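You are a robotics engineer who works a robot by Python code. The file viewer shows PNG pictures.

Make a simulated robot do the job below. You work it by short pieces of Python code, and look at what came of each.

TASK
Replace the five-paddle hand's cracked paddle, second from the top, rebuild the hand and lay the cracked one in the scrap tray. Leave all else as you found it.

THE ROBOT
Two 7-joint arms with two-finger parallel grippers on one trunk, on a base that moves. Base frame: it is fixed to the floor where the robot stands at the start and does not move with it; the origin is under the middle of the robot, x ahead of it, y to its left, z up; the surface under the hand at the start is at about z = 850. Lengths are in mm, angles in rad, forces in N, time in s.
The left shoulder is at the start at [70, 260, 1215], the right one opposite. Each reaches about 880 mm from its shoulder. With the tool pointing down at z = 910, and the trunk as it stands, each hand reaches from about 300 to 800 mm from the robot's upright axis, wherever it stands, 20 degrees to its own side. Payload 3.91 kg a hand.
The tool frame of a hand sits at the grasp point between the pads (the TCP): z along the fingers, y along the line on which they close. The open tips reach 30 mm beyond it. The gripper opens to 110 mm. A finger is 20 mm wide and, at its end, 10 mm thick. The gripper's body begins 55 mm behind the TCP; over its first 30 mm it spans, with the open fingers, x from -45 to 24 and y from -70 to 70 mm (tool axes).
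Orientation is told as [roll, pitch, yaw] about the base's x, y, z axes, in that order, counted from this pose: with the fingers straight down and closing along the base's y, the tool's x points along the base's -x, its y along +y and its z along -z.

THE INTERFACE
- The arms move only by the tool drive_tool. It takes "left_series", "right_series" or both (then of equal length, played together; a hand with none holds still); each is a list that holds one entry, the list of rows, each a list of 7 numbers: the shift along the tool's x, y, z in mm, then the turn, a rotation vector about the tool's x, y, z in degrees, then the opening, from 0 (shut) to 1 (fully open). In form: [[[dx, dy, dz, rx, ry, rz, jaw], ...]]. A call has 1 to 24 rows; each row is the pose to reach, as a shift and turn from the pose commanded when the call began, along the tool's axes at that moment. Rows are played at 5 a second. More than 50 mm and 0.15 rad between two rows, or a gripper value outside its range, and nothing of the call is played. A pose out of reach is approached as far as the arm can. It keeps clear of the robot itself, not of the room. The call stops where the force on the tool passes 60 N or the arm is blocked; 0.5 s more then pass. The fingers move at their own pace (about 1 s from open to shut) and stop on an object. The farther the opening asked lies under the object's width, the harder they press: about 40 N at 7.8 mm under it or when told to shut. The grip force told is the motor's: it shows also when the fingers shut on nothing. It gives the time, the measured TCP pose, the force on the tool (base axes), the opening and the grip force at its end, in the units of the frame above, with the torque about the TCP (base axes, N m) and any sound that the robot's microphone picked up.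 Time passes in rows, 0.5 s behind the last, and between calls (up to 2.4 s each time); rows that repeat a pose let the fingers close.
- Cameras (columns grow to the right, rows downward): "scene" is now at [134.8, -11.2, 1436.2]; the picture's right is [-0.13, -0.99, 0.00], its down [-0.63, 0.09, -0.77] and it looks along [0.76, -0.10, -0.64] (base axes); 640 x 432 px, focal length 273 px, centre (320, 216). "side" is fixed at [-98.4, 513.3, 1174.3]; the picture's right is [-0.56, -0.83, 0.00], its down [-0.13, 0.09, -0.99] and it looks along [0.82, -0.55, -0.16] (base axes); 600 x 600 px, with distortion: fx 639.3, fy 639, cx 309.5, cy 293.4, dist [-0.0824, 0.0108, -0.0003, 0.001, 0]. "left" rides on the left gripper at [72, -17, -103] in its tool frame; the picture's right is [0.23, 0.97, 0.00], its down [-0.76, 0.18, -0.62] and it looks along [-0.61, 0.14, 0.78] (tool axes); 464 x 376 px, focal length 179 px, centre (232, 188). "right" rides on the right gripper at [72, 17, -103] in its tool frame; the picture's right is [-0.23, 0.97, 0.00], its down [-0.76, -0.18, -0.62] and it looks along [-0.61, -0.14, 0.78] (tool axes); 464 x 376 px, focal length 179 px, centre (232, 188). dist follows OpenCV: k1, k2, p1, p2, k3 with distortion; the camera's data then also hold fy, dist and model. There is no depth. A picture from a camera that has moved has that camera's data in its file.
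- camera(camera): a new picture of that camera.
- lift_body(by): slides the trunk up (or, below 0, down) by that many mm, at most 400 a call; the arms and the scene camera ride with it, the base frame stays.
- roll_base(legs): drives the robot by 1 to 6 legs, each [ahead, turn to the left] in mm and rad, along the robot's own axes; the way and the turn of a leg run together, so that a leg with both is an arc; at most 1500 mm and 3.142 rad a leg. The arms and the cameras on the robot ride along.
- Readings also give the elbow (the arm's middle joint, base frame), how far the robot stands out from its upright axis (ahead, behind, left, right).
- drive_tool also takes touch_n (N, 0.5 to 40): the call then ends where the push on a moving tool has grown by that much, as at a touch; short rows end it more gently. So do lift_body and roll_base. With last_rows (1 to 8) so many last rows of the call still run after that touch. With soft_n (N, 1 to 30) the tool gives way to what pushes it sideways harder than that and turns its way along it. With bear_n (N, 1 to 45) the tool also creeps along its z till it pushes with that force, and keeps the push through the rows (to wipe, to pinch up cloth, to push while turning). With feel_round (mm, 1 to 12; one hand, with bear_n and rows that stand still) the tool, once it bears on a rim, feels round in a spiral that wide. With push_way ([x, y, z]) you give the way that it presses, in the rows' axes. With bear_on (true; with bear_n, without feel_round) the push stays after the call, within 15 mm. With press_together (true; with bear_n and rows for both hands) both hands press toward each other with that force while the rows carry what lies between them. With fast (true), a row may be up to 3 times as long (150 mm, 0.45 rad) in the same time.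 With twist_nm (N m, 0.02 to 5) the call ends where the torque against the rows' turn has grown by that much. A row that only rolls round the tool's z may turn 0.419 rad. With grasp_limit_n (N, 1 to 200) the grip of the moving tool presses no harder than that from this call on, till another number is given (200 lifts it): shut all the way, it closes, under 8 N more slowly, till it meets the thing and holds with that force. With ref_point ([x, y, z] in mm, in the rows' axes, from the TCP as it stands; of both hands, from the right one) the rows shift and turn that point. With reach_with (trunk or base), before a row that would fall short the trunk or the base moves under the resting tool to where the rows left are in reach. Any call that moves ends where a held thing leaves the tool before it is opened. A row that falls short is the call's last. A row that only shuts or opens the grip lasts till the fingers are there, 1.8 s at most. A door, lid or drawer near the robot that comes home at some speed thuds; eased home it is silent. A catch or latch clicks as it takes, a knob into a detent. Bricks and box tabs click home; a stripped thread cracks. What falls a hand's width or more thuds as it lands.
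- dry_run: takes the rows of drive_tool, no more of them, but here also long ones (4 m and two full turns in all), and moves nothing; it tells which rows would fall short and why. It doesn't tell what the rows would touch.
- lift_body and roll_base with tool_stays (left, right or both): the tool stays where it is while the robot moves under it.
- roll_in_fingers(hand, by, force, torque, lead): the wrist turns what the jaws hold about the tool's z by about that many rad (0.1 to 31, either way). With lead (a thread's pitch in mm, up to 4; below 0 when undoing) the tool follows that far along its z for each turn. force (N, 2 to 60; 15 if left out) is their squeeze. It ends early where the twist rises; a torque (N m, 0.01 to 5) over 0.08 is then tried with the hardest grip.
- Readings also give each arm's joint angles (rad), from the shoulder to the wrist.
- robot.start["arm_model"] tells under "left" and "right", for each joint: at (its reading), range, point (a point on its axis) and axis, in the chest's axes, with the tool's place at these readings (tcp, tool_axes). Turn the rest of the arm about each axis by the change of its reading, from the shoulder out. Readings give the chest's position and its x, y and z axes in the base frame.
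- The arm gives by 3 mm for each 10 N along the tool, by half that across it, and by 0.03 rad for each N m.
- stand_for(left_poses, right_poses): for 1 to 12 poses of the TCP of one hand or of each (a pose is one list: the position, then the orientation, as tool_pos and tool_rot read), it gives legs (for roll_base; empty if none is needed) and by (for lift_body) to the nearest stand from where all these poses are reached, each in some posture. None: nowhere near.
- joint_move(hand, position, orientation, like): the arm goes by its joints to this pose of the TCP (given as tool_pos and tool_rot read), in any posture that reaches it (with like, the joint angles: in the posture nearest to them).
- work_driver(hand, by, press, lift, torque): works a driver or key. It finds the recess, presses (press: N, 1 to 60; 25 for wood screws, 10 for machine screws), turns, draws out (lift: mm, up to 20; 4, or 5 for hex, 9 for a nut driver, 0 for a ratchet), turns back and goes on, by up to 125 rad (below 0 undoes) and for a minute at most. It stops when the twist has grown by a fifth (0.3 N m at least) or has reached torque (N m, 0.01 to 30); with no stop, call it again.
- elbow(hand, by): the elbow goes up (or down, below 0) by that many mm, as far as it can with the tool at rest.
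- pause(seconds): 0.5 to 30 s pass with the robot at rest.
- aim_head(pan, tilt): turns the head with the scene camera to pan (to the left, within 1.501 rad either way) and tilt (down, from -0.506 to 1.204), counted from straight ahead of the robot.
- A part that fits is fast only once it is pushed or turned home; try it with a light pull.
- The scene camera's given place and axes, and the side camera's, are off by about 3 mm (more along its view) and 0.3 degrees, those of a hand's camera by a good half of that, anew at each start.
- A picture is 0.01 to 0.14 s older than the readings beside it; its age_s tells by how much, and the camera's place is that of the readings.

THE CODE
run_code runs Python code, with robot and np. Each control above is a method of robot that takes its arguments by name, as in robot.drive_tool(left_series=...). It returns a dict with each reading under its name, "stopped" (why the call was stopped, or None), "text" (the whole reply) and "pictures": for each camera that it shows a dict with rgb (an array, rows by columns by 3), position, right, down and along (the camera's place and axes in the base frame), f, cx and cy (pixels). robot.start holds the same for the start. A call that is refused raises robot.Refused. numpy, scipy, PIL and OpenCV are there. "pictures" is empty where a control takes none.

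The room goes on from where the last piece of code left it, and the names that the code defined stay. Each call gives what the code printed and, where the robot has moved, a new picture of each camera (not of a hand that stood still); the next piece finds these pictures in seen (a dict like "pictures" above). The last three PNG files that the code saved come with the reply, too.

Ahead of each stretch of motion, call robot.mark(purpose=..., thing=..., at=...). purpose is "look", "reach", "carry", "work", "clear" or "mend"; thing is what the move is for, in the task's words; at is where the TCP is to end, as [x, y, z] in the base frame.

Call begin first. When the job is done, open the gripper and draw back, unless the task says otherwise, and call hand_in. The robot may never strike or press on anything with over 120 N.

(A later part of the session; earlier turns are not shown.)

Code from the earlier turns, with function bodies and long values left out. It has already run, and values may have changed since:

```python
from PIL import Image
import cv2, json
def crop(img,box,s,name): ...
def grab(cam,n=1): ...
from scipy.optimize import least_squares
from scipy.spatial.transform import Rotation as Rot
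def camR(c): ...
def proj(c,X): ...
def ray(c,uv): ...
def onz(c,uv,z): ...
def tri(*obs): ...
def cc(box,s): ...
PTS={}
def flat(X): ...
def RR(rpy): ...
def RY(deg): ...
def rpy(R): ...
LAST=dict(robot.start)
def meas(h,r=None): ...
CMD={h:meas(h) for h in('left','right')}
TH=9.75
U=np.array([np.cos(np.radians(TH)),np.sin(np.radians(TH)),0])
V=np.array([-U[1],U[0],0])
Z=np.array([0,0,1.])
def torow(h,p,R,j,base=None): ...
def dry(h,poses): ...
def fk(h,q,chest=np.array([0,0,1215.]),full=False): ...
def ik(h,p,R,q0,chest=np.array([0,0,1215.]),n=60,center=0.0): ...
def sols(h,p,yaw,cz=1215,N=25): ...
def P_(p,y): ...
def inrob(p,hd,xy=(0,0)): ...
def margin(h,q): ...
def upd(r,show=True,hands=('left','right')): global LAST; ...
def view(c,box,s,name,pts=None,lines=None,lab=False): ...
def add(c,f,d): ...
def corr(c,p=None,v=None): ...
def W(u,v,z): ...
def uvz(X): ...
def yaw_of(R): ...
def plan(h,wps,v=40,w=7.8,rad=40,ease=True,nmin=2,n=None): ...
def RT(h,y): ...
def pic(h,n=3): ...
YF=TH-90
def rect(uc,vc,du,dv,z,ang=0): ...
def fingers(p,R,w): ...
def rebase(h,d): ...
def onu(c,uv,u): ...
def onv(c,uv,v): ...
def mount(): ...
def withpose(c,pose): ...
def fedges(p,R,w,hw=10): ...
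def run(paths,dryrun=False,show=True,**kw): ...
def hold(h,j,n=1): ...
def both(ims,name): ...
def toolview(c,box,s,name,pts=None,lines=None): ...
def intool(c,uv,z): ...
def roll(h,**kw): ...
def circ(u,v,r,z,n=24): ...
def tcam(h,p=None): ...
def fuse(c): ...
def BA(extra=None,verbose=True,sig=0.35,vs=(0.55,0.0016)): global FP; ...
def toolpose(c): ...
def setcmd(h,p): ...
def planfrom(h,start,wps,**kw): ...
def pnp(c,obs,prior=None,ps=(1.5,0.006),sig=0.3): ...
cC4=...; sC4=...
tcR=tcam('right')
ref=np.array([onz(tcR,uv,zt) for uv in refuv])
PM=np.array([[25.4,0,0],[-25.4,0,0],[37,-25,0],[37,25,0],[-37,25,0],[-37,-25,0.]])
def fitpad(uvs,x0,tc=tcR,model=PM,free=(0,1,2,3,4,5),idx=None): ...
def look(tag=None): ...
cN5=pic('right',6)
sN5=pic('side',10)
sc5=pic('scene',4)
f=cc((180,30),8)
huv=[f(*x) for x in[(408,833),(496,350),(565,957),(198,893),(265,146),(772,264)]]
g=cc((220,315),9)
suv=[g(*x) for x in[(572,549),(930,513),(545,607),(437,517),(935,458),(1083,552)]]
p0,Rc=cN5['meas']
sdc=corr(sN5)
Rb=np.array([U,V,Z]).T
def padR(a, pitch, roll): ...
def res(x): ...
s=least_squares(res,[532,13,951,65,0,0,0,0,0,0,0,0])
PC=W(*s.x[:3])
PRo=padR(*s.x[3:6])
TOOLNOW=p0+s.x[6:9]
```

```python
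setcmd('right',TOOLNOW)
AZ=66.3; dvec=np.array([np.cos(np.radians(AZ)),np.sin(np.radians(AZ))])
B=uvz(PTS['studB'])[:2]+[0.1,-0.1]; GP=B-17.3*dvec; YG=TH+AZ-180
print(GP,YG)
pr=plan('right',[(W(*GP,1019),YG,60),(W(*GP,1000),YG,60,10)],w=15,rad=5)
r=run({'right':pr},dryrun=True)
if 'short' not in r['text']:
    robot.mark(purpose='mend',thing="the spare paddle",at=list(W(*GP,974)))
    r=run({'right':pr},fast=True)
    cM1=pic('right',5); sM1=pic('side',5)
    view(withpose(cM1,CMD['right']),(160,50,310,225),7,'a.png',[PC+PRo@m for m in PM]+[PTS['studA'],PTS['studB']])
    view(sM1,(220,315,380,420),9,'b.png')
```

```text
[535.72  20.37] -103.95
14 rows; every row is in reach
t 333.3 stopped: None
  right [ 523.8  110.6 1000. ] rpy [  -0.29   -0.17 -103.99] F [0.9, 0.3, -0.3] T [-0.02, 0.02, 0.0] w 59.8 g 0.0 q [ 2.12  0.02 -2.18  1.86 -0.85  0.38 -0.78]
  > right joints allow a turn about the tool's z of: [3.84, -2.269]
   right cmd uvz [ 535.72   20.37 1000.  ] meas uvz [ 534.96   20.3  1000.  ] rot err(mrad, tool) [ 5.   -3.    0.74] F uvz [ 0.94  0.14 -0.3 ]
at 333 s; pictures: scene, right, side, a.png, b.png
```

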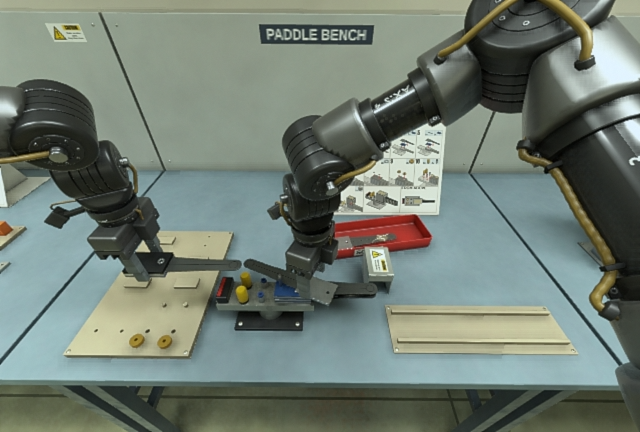

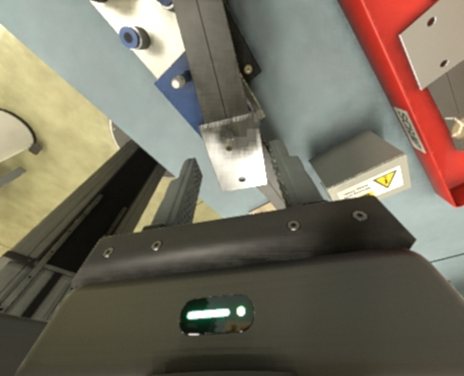

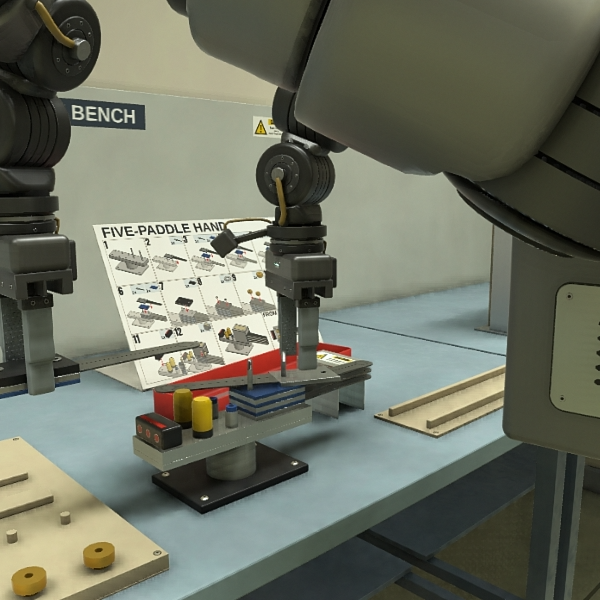

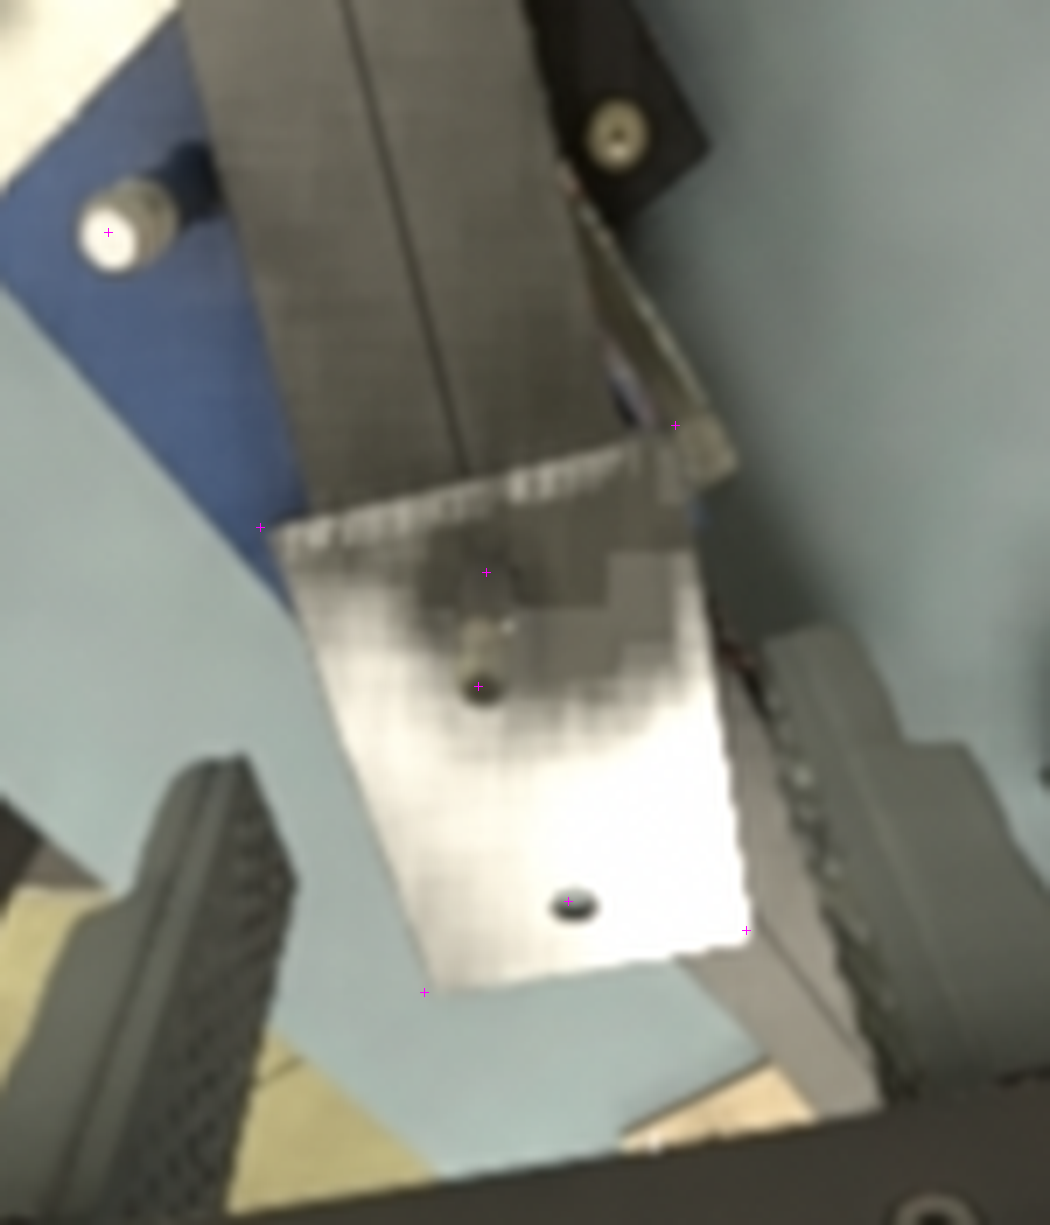

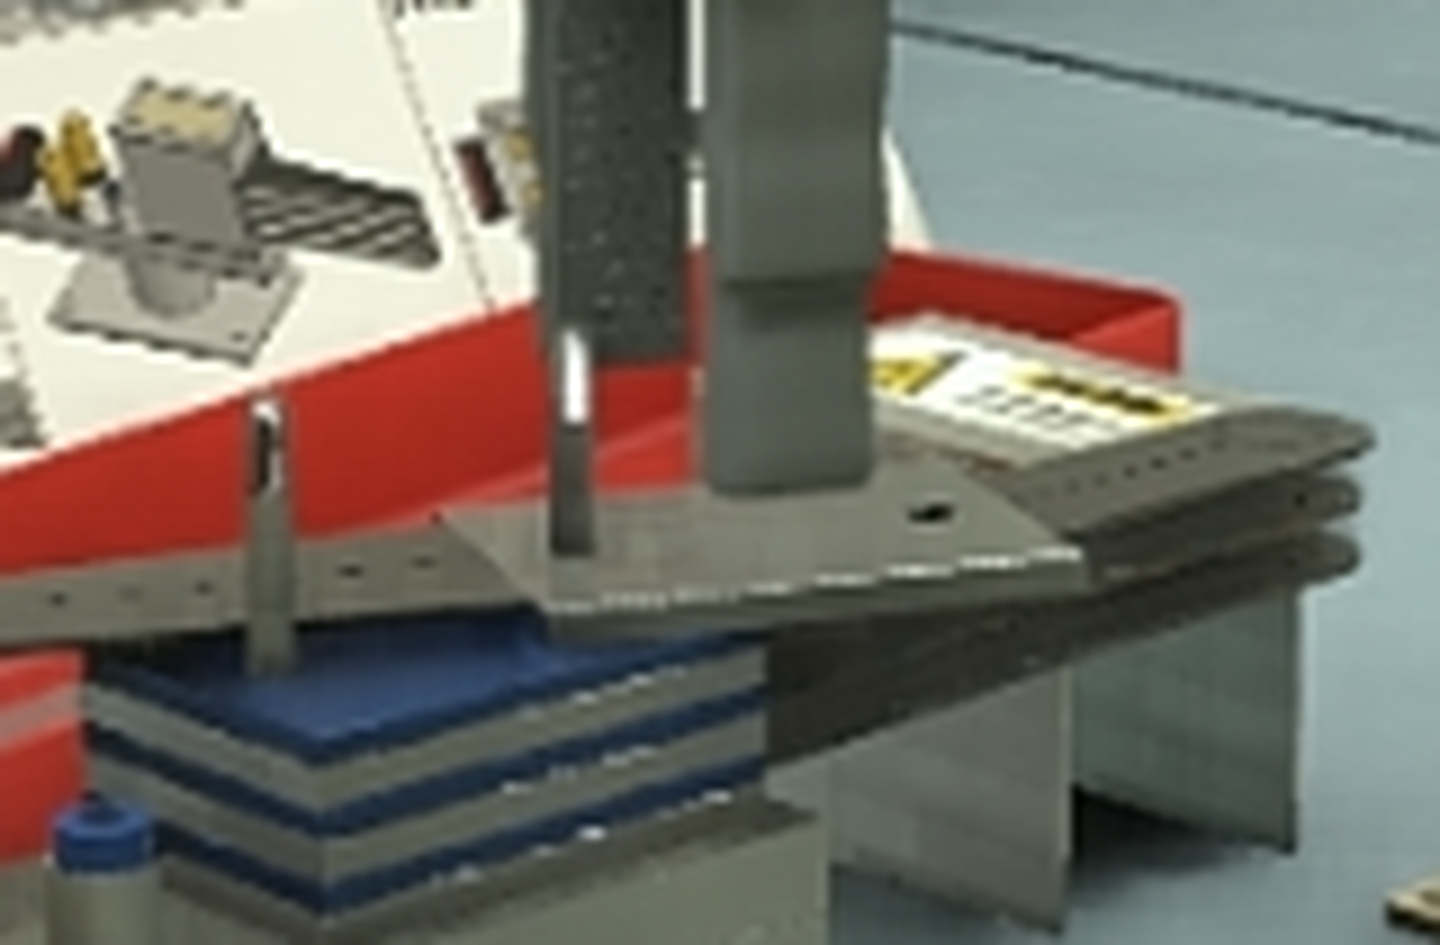

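```python
p,R=CMD['right']; G=p+R@np.array([-0.6,0.5,26.8])
r=run({'right':plan('right',[(G,YG,57)],v=4.5)},touch_n=4)
cM2=pic('right',5); sM2=pic('side',6)
toolview(cM2,(165,85,310,225),8,'a.png',PM+[-8.1,0,21.8])
view(sM2,(260,340,360,410),14,'b.png')
```

```text
t 335.2 stopped: None
  right [524.7 109.3 974.4] rpy [   0.06    0.17 -103.93] F [0.4, -1.2, 0.6] T [0.01, -0.04, 0.05] w 57.9 g 0.1 q [ 2.07  0.01 -2.2   1.86 -0.85  0.31 -0.78]
  > right joints allow a turn about the tool's z of: [3.84, -2.269]
   right cmd uvz [535.94  19.62 973.2 ] meas uvz [535.63  18.86 974.4 ] rot err(mrad, tool) [-1.    3.   -0.27] F uvz [ 0.19 -1.25  0.6 ]
at 335 s; pictures: scene, right, side, a.png, b.png
```

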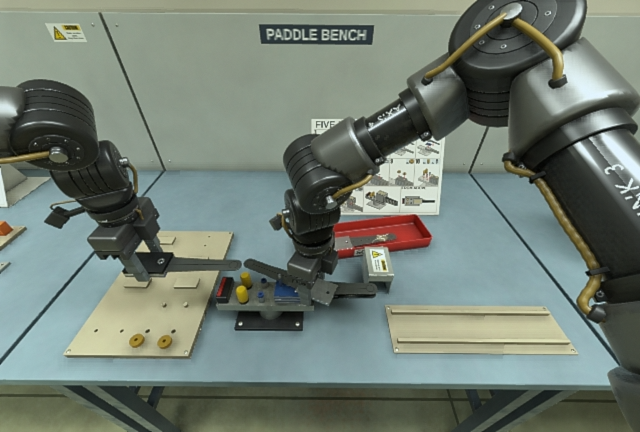

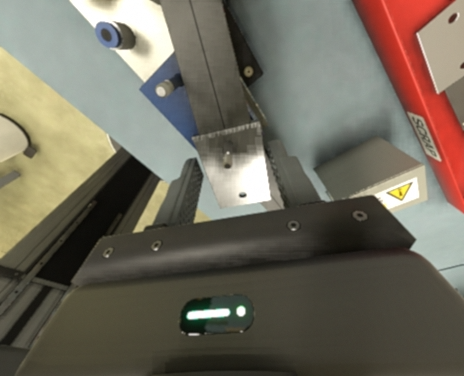

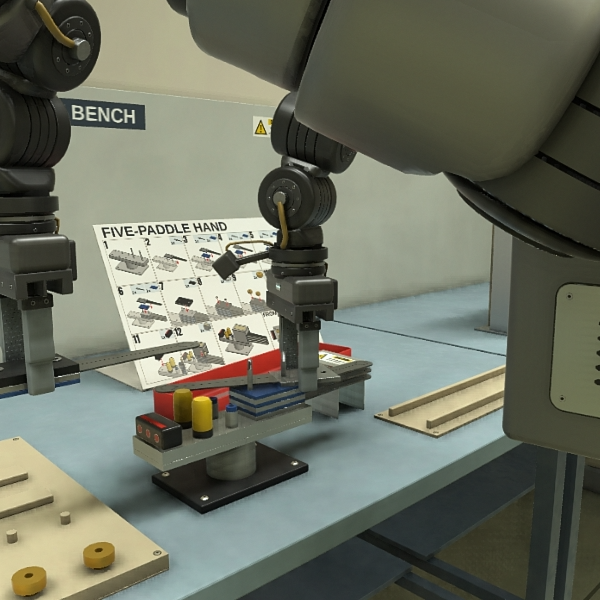

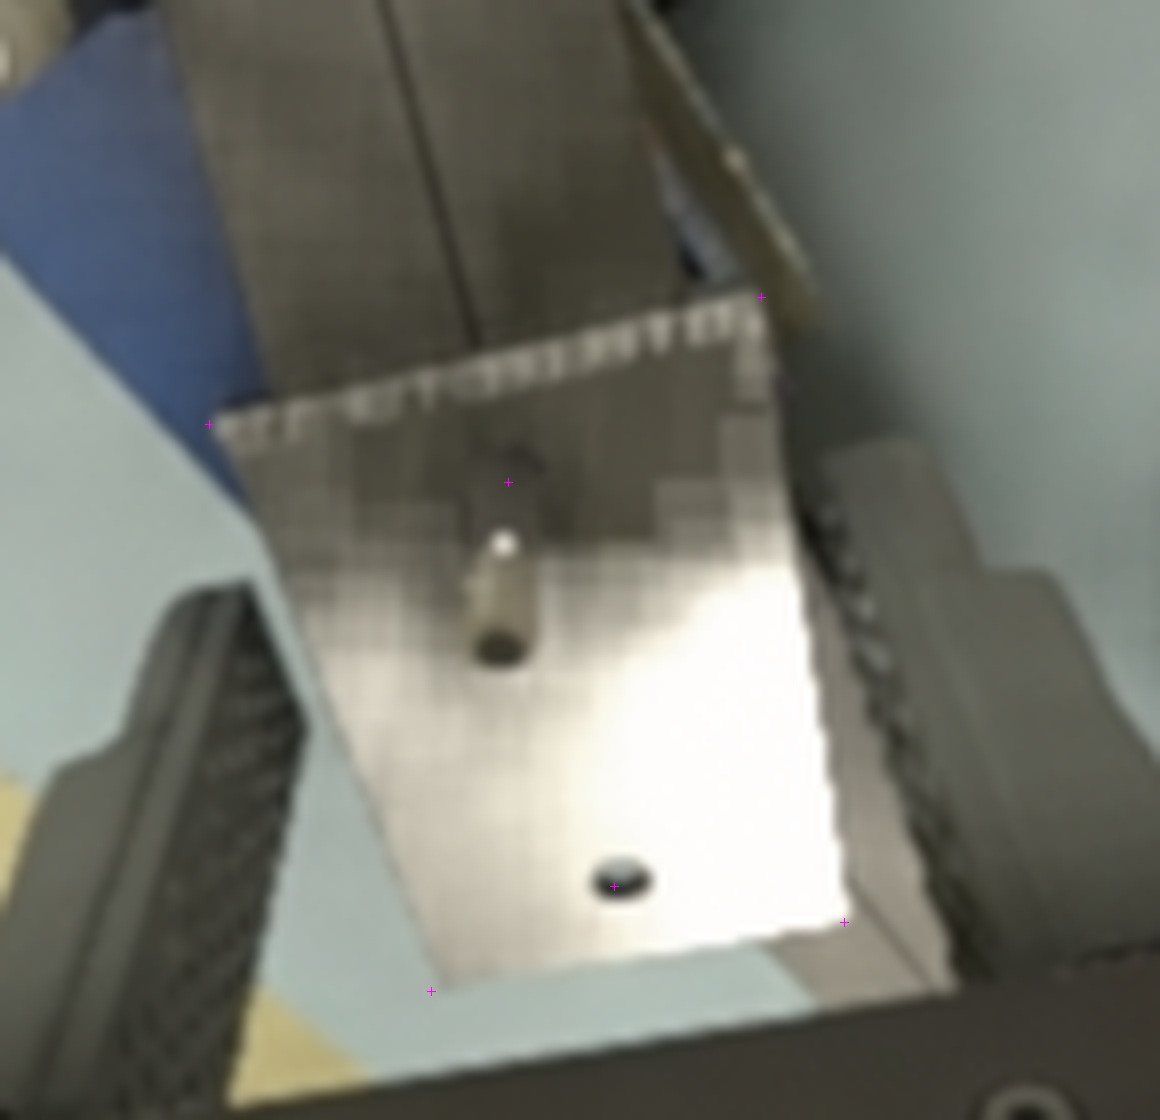

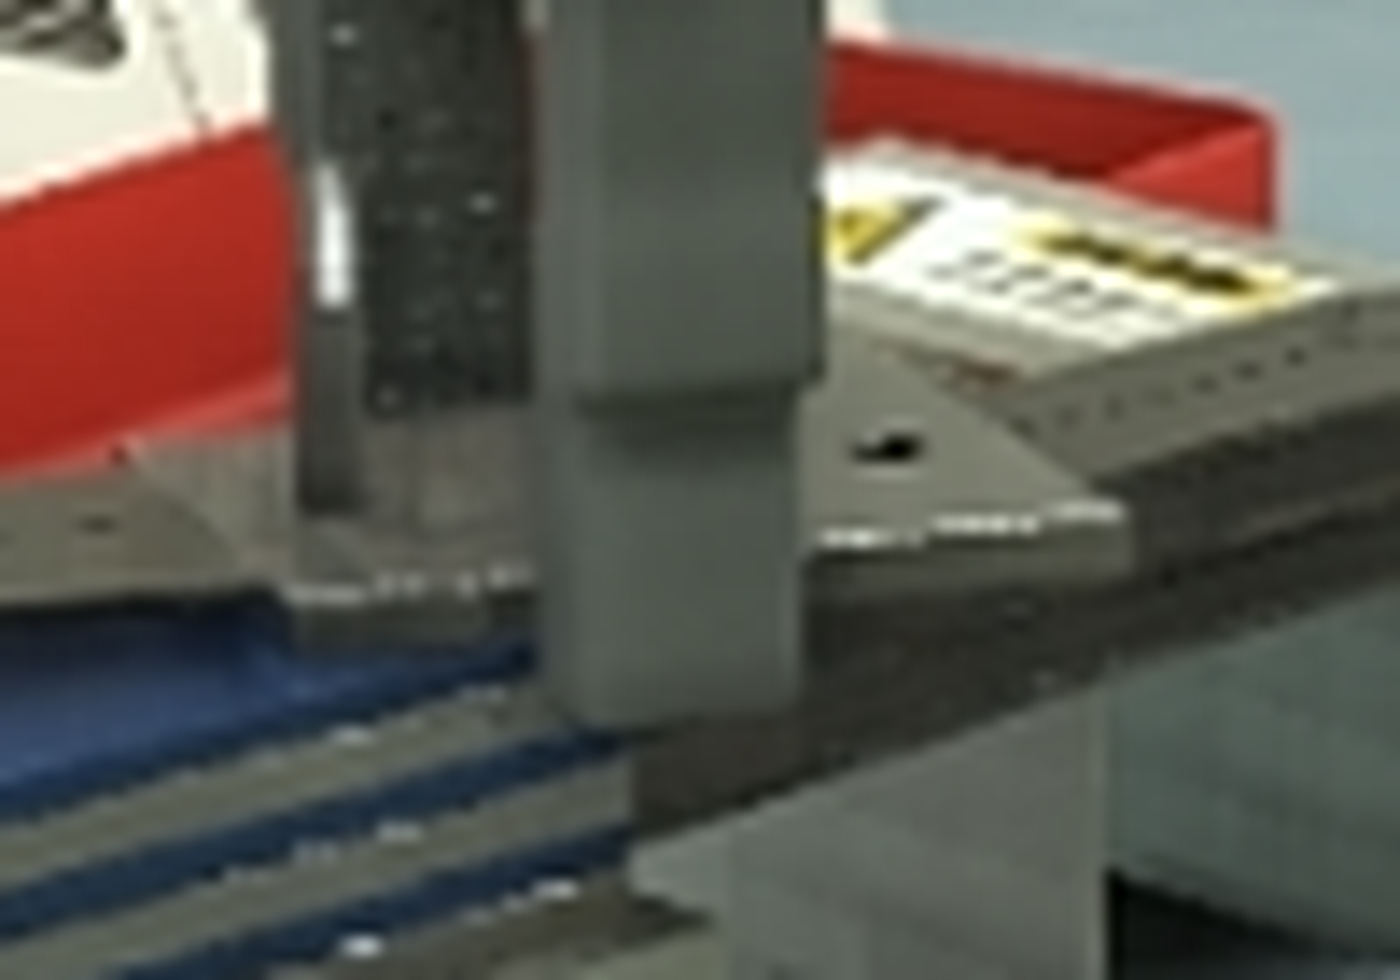

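```python
p,R=CMD['right']; G=p+R@np.array([0,0.2,0.2])
r=run({'right':[np.r_[G,YG,30]]*3},grasp_limit_n=200)
print(r.get('right_mean force'))
cM3=pic('right',5); sM3=pic('side',6)
if np.linalg.norm(r['right_mean force'])<6 and 47<r['right_grip_width']<52:
    r=run({'right':plan('right',[(G+Z*22,YG,30)],v=4.5)},touch_n=12)
    cM4=pic('right',5); sM4=pic('side',6)
    both([toolview(c,(180,105,290,220),7,None) for c in(cM3,cM4)],'a.png')
    Image.fromarray(np.vstack([view(s_,(140,335,380,410),6,None) for s_ in(sM3,sM4)])).save('b.png')
```

```text
t 336.1 stopped: None
  right [525.1 109.4 974.5] rpy [   0.17    0.06 -103.93] F [0.8, -1.2, 0.8] T [0.0, -0.04, -0.01] w 49.6 g 40.4 q [ 2.07  0.01 -2.2   1.86 -0.85  0.31 -0.78]
  > right joints allow a turn about the tool's z of: [3.84, -2.269]
   right cmd uvz [536.12  19.54 973.  ] meas uvz [536.04  18.89 974.5 ] rot err(mrad, tool) [-3.    1.   -0.27] F uvz [ 0.59 -1.32  0.8 ]
[0.78, -1.0, 1.76]
t 337.9 stopped: None
  right [525.4 109.1 995.1] rpy [  -0.17    0.17 -104.05] F [0.1, -0.4, -1.6] T [-0.03, 0.01, 0.05] w 49.6 g 39.6 q [ 2.12  0.02 -2.19  1.87 -0.84  0.36 -0.78]
  > right joints allow a turn about the tool's z of: [3.84, -2.269]
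   right cmd uvz [536.12  19.54 995.  ] meas uvz [536.29  18.55 995.1 ] rot err(mrad, tool) [3.   3.   1.73] F uvz [ 0.03 -0.41 -1.6 ]
at 338 s; pictures: scene, right, side, a.png, b.png
```

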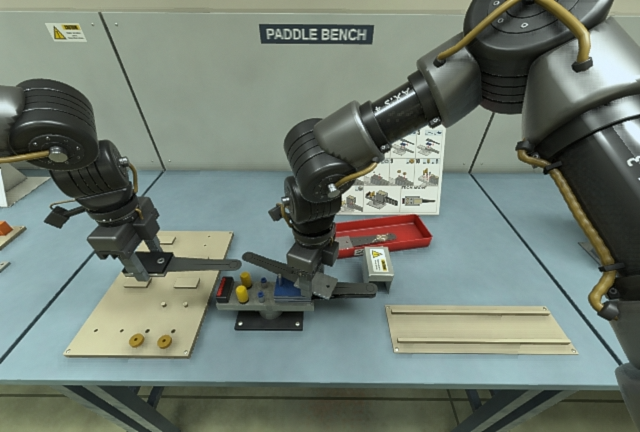

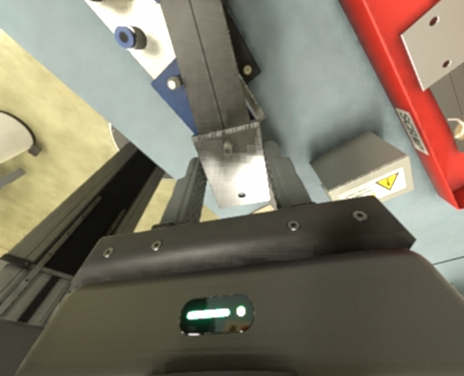

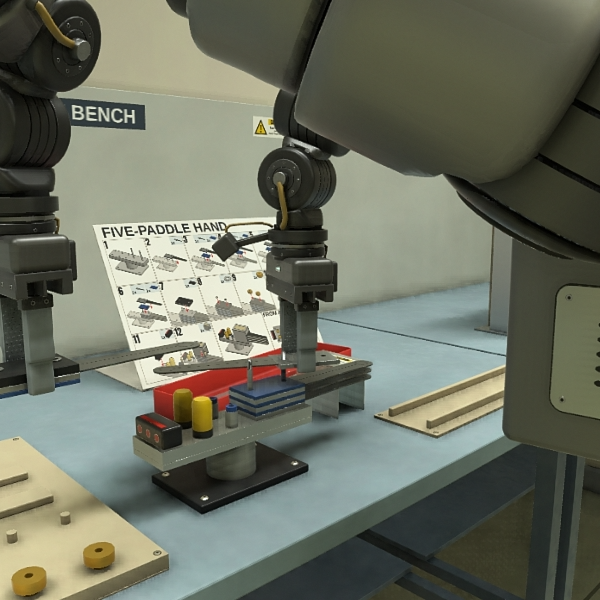

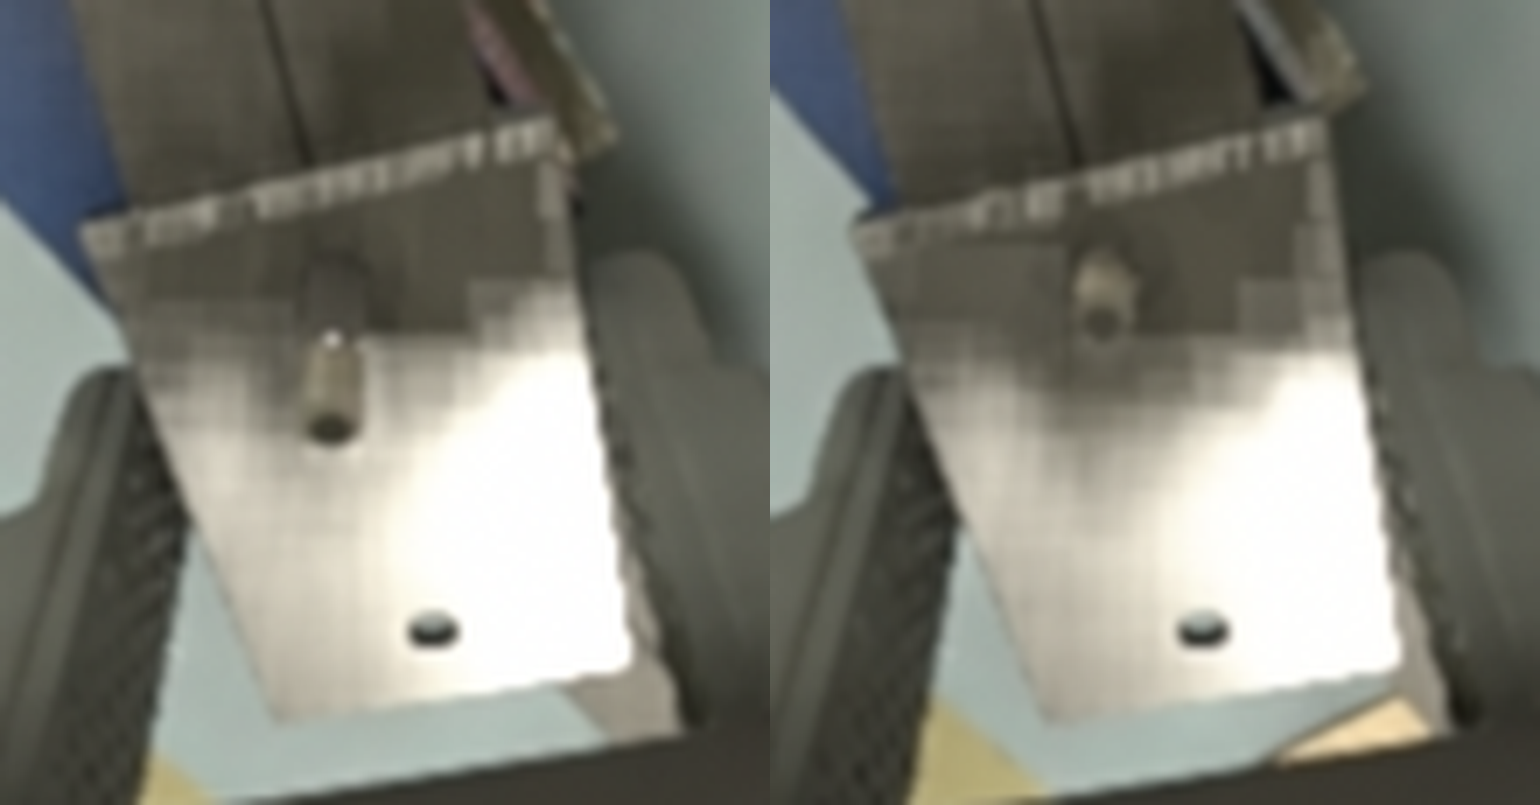

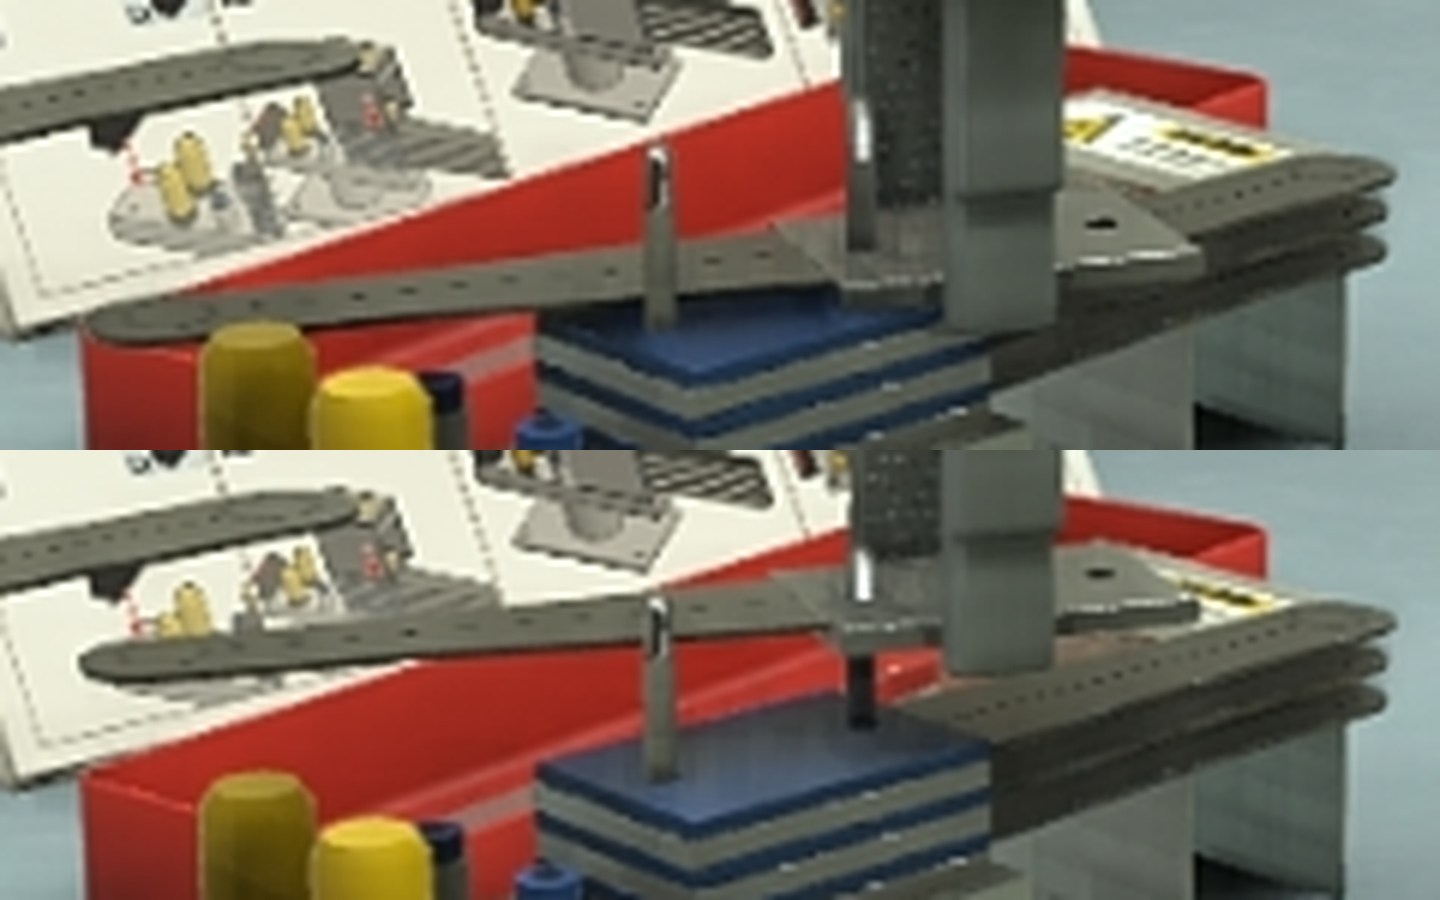

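```python
g=uvz(CMD['right'][0]); NP=np.array([542.7,53.9])
pr=plan('right',[(W(g[0],g[1],1019),YG,30,6),(W(*NP,1019),YF-180,30)],rad=1.5,w=8.2)+[np.r_[W(*NP,1016),YF-180,30]]
r=run({'right':pr},dryrun=True)
if 'short' not in r['text']:
    robot.mark(purpose='mend',thing="the spare paddle",at=list(W(*NP,977)))
    r=run({'right':pr})
    cM5=pic('right',6); sM5=pic('side',8)
    Image.fromarray(np.vstack([view(s_,(220,315,380,400),9,None) for s_ in(sC4,sM5)])).save('a.png')
    toolview(cM5,(175,85,300,215),9,'b.png',PM+[-7.7,0,22.7])
```

```text
26 rows; every row is in reach
t 344.1 stopped: None
  right [ 525.3  146.1 1015.4] rpy [ 0.11 -0.4  99.64] F [0.0, -0.4, -1.5] T [0.0, 0.04, 0.0] w 49.6 g 40.0 q [ 1.95  0.03 -1.86  1.71 -1.23  0.34  1.82]
  > right joints allow a turn about the tool's z of: [1.222, -5.061]
   right cmd uvz [ 542.7   53.9 1016. ] meas uvz [ 542.45   55.03 1015.4 ] rot err(mrad, tool) [-1.99 -7.    1.96] F uvz [-0.07 -0.39 -1.5 ]
at 344 s; pictures: scene, right, side, a.png, b.png
```

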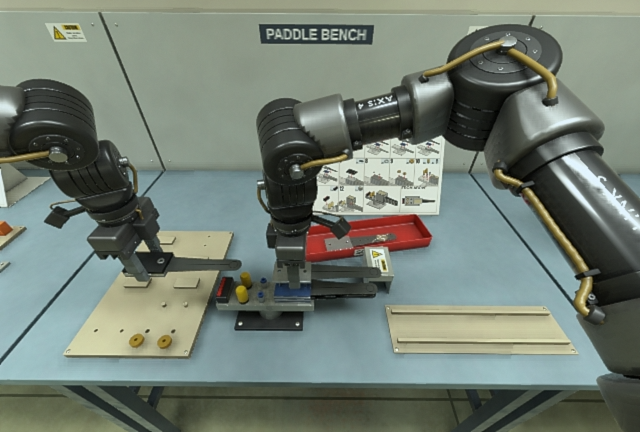

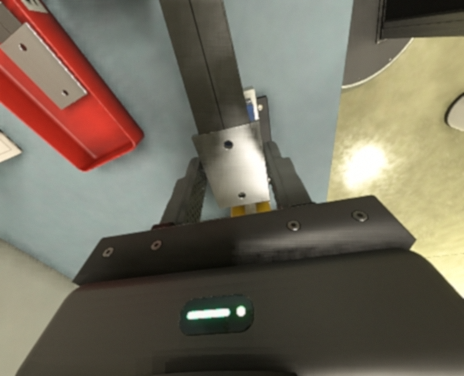

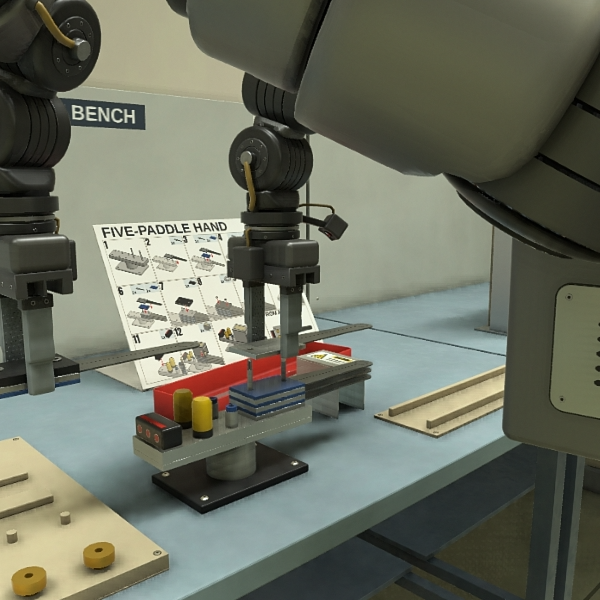

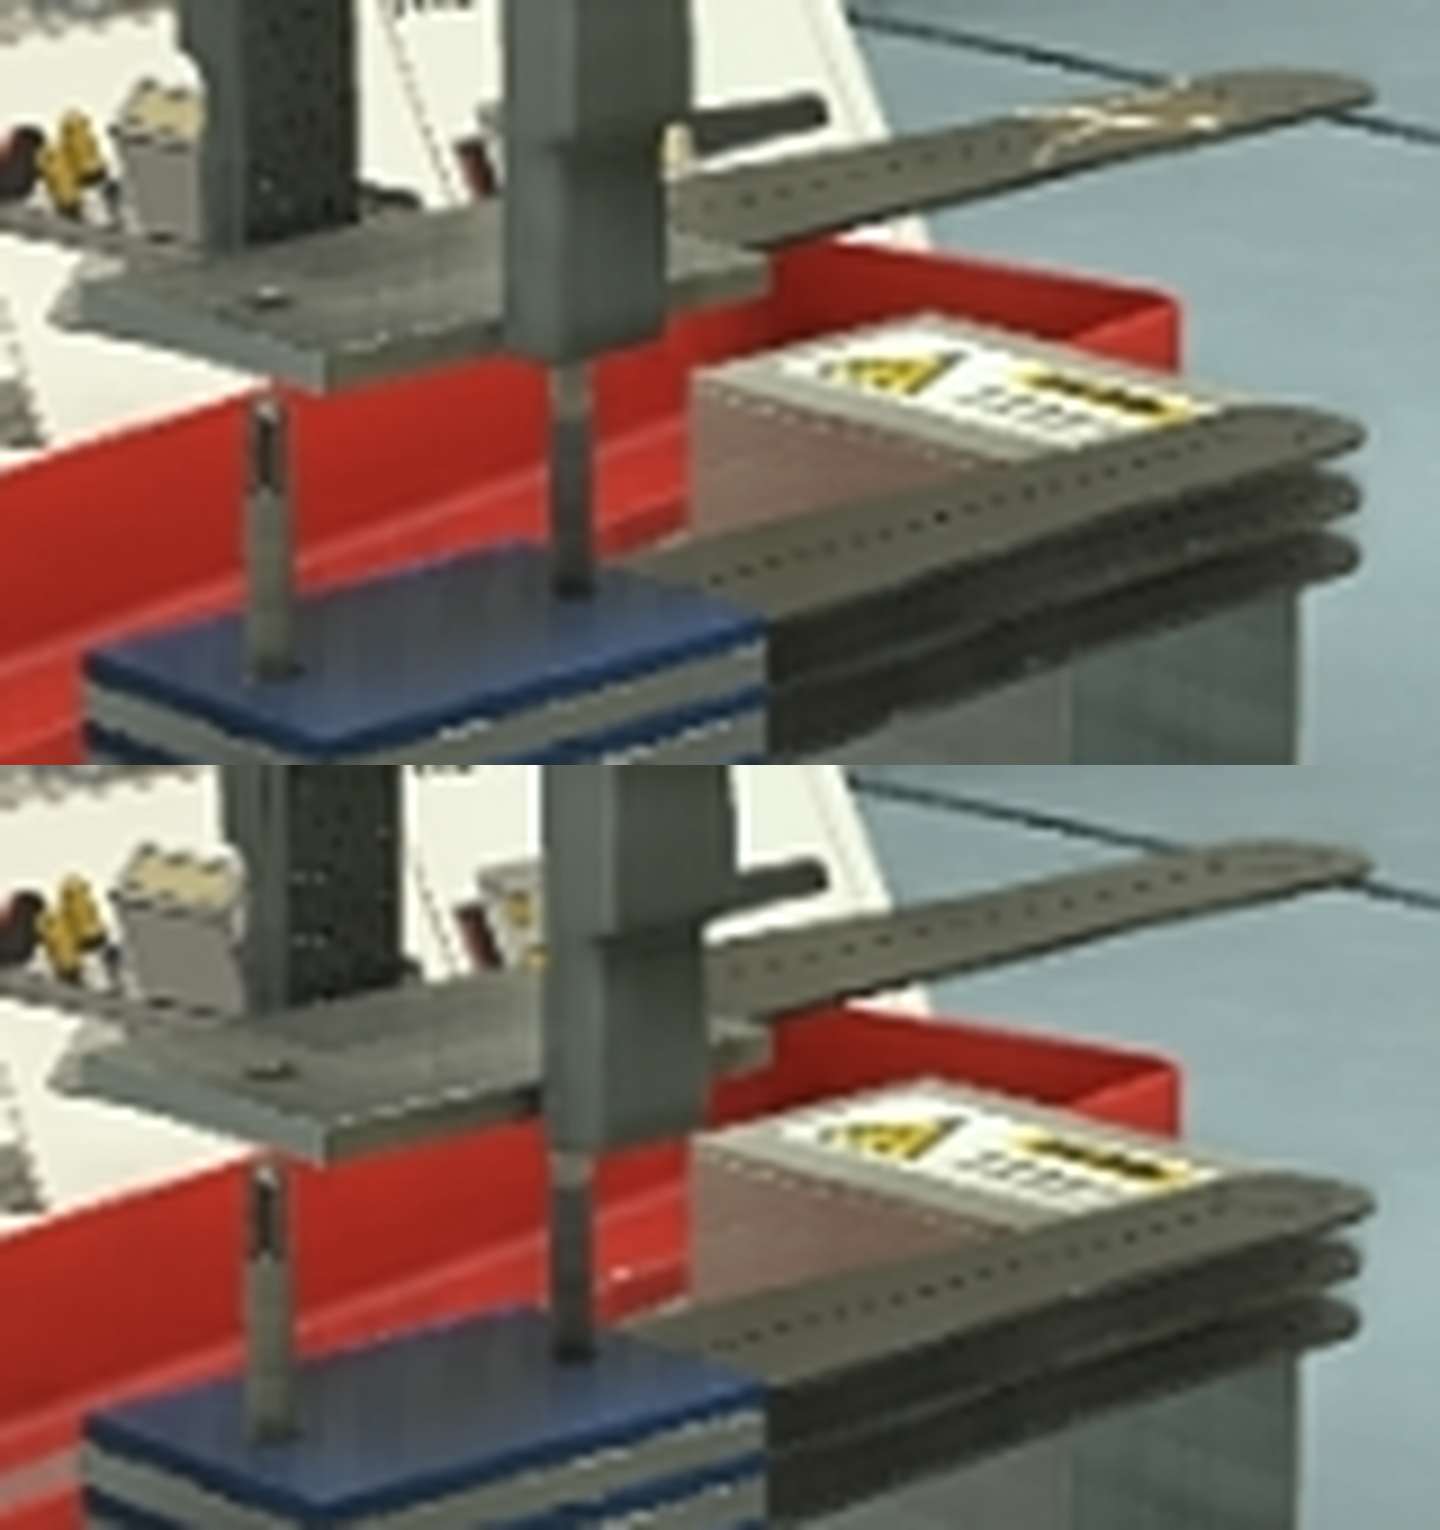

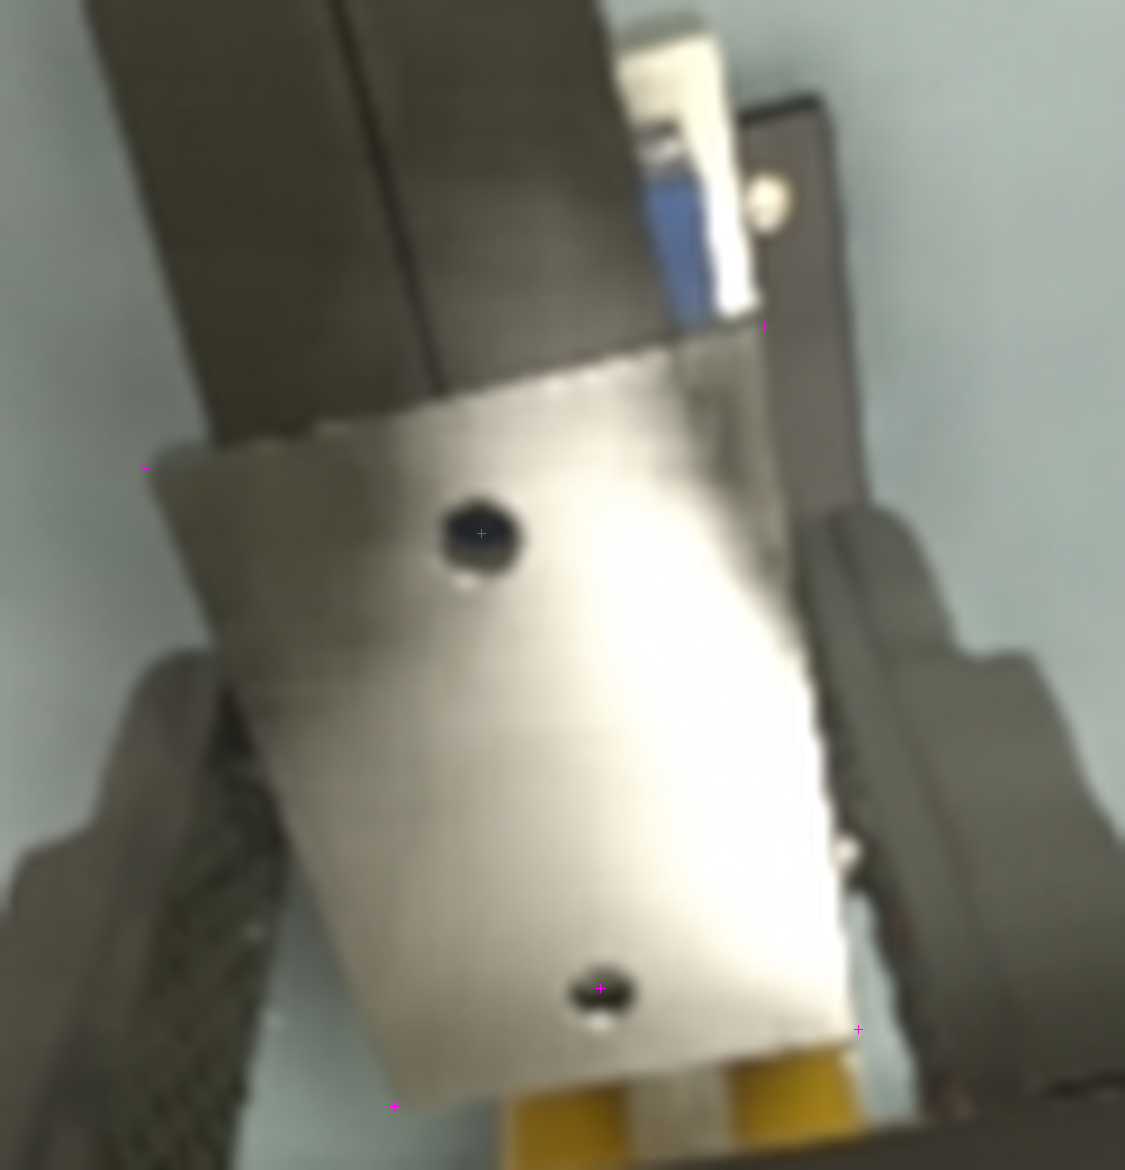

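```python
f=cc((175,85),9)
p,R=pnp(cM5,[(PTS['scrNR'],f(767,203)),(PTS['scrNL'],f(846,853))],ps=(1.0,0.002))
hB=onz(tcR,f(481,538),22.7); hA=onz(tcR,f(602,992),22.7); print(hA,hB)
print('holes',uvz(p+R@hA),uvz(p+R@hB),'studs',uvz(PTS['studA']),uvz(PTS['studB']))
f2=cc((175,95),10)
p2,R2=pnp(cC4,[(PTS['scrNR'],f2(835,68)),(PTS['scrNL'],f2(922,803))],ps=(1.0,0.002))
print('ref holes',uvz(p2+R2@ref[1]),uvz(p2+R2@ref[0]))
t=tcam('right'); 
sp=[[ (W(uu,vv,946.4)-p)@R for uu,vv in[(517.7,50),(517.7,24.6),(530,24.6)]]]
toolview(cM5,(230,85,285,135),20,'a.png',None,sp)
```

```text
pnp [ 542.41   53.43 1015.64] rpy [ 0.12 -0.38 99.69] res [-0.2 -0.3  0.3  0.3]
[-33.64   0.04  22.7 ] [17.35 -0.13 22.7 ]
holes [542.36  87.22 993.16] [542.47  36.22 992.82] studs [542.89  87.03 982.55] [542.57  36.32 982.75]
 pnp [ 542.48   60.19 1021.15] rpy [ 0.47 -0.24 99.93] res [-0.3 -0.3  0.4  0.4]
ref holes [542.29  87.12 994.76] [542.31  36.04 994.55]
at 344 s; pictures: a.png
```

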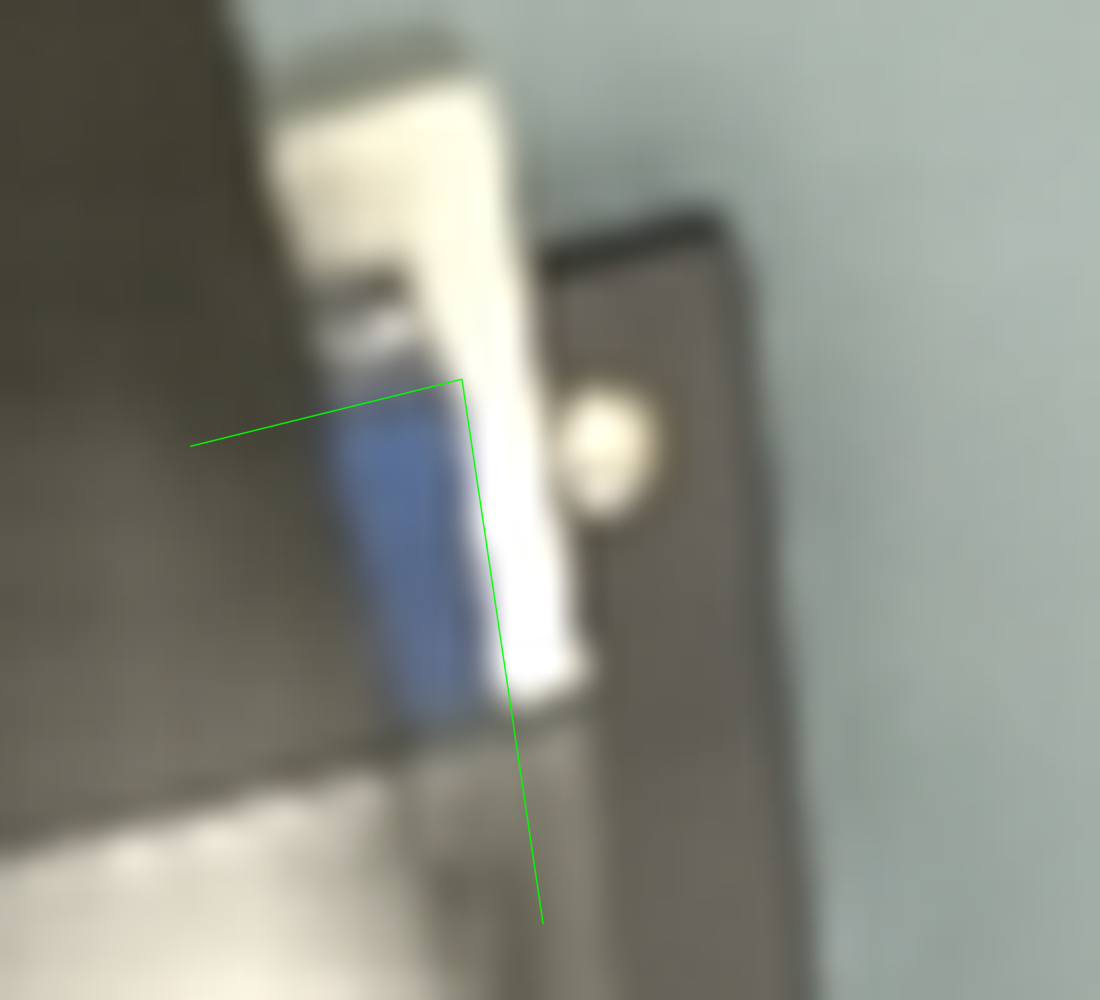

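```python
robot.mark(purpose='carry',thing="the spare paddle",at=list(W(543,53.9,977.3)))
NP=np.array([542.95,53.9])
r=run({'right':plan('right',[(W(*NP,1013),YF-180,30,2),(W(*NP,1003),YF-180,30,2.5),(W(*NP,977.3),YF-180,30,4.5)],rad=1)},touch_n=6)
cM6=pic('right',4); sM6=pic('side',6)
view(sM6,(220,335,380,420),9,'a.png'); toolview(cM6,(175,85,300,215),8,'b.png')
```

```text
t 346.5 stopped: stopped in row 10 (right hand): the force on the tool changed by as much as was asked; the commanded pose now lies on the row's line, as far along as the tool got
  right [526.5 146.4 998.5] rpy [ 0.11 -0.4  99.75] F [0.8, 2.6, -3.1] T [0.11, -0.02, -0.01] w 49.6 g 39.9 q [ 1.93  0.02 -1.89  1.71 -1.2   0.3   1.83]
  > right joints allow a turn about the tool's z of: [1.222, -5.061]
  > stopped in row 10 (right hand): the force on the tool changed by as much as was asked; the commanded pose now lies on the row's line, as far along as the tool got
   right cmd uvz [542.95  53.9  998.53] meas uvz [543.69  55.12 998.5 ] rot err(mrad, tool) [-2.   -7.   -0.04] F uvz [ 1.23  2.43 -3.1 ]
at 346 s; pictures: scene, right, side, a.png, b.png
```

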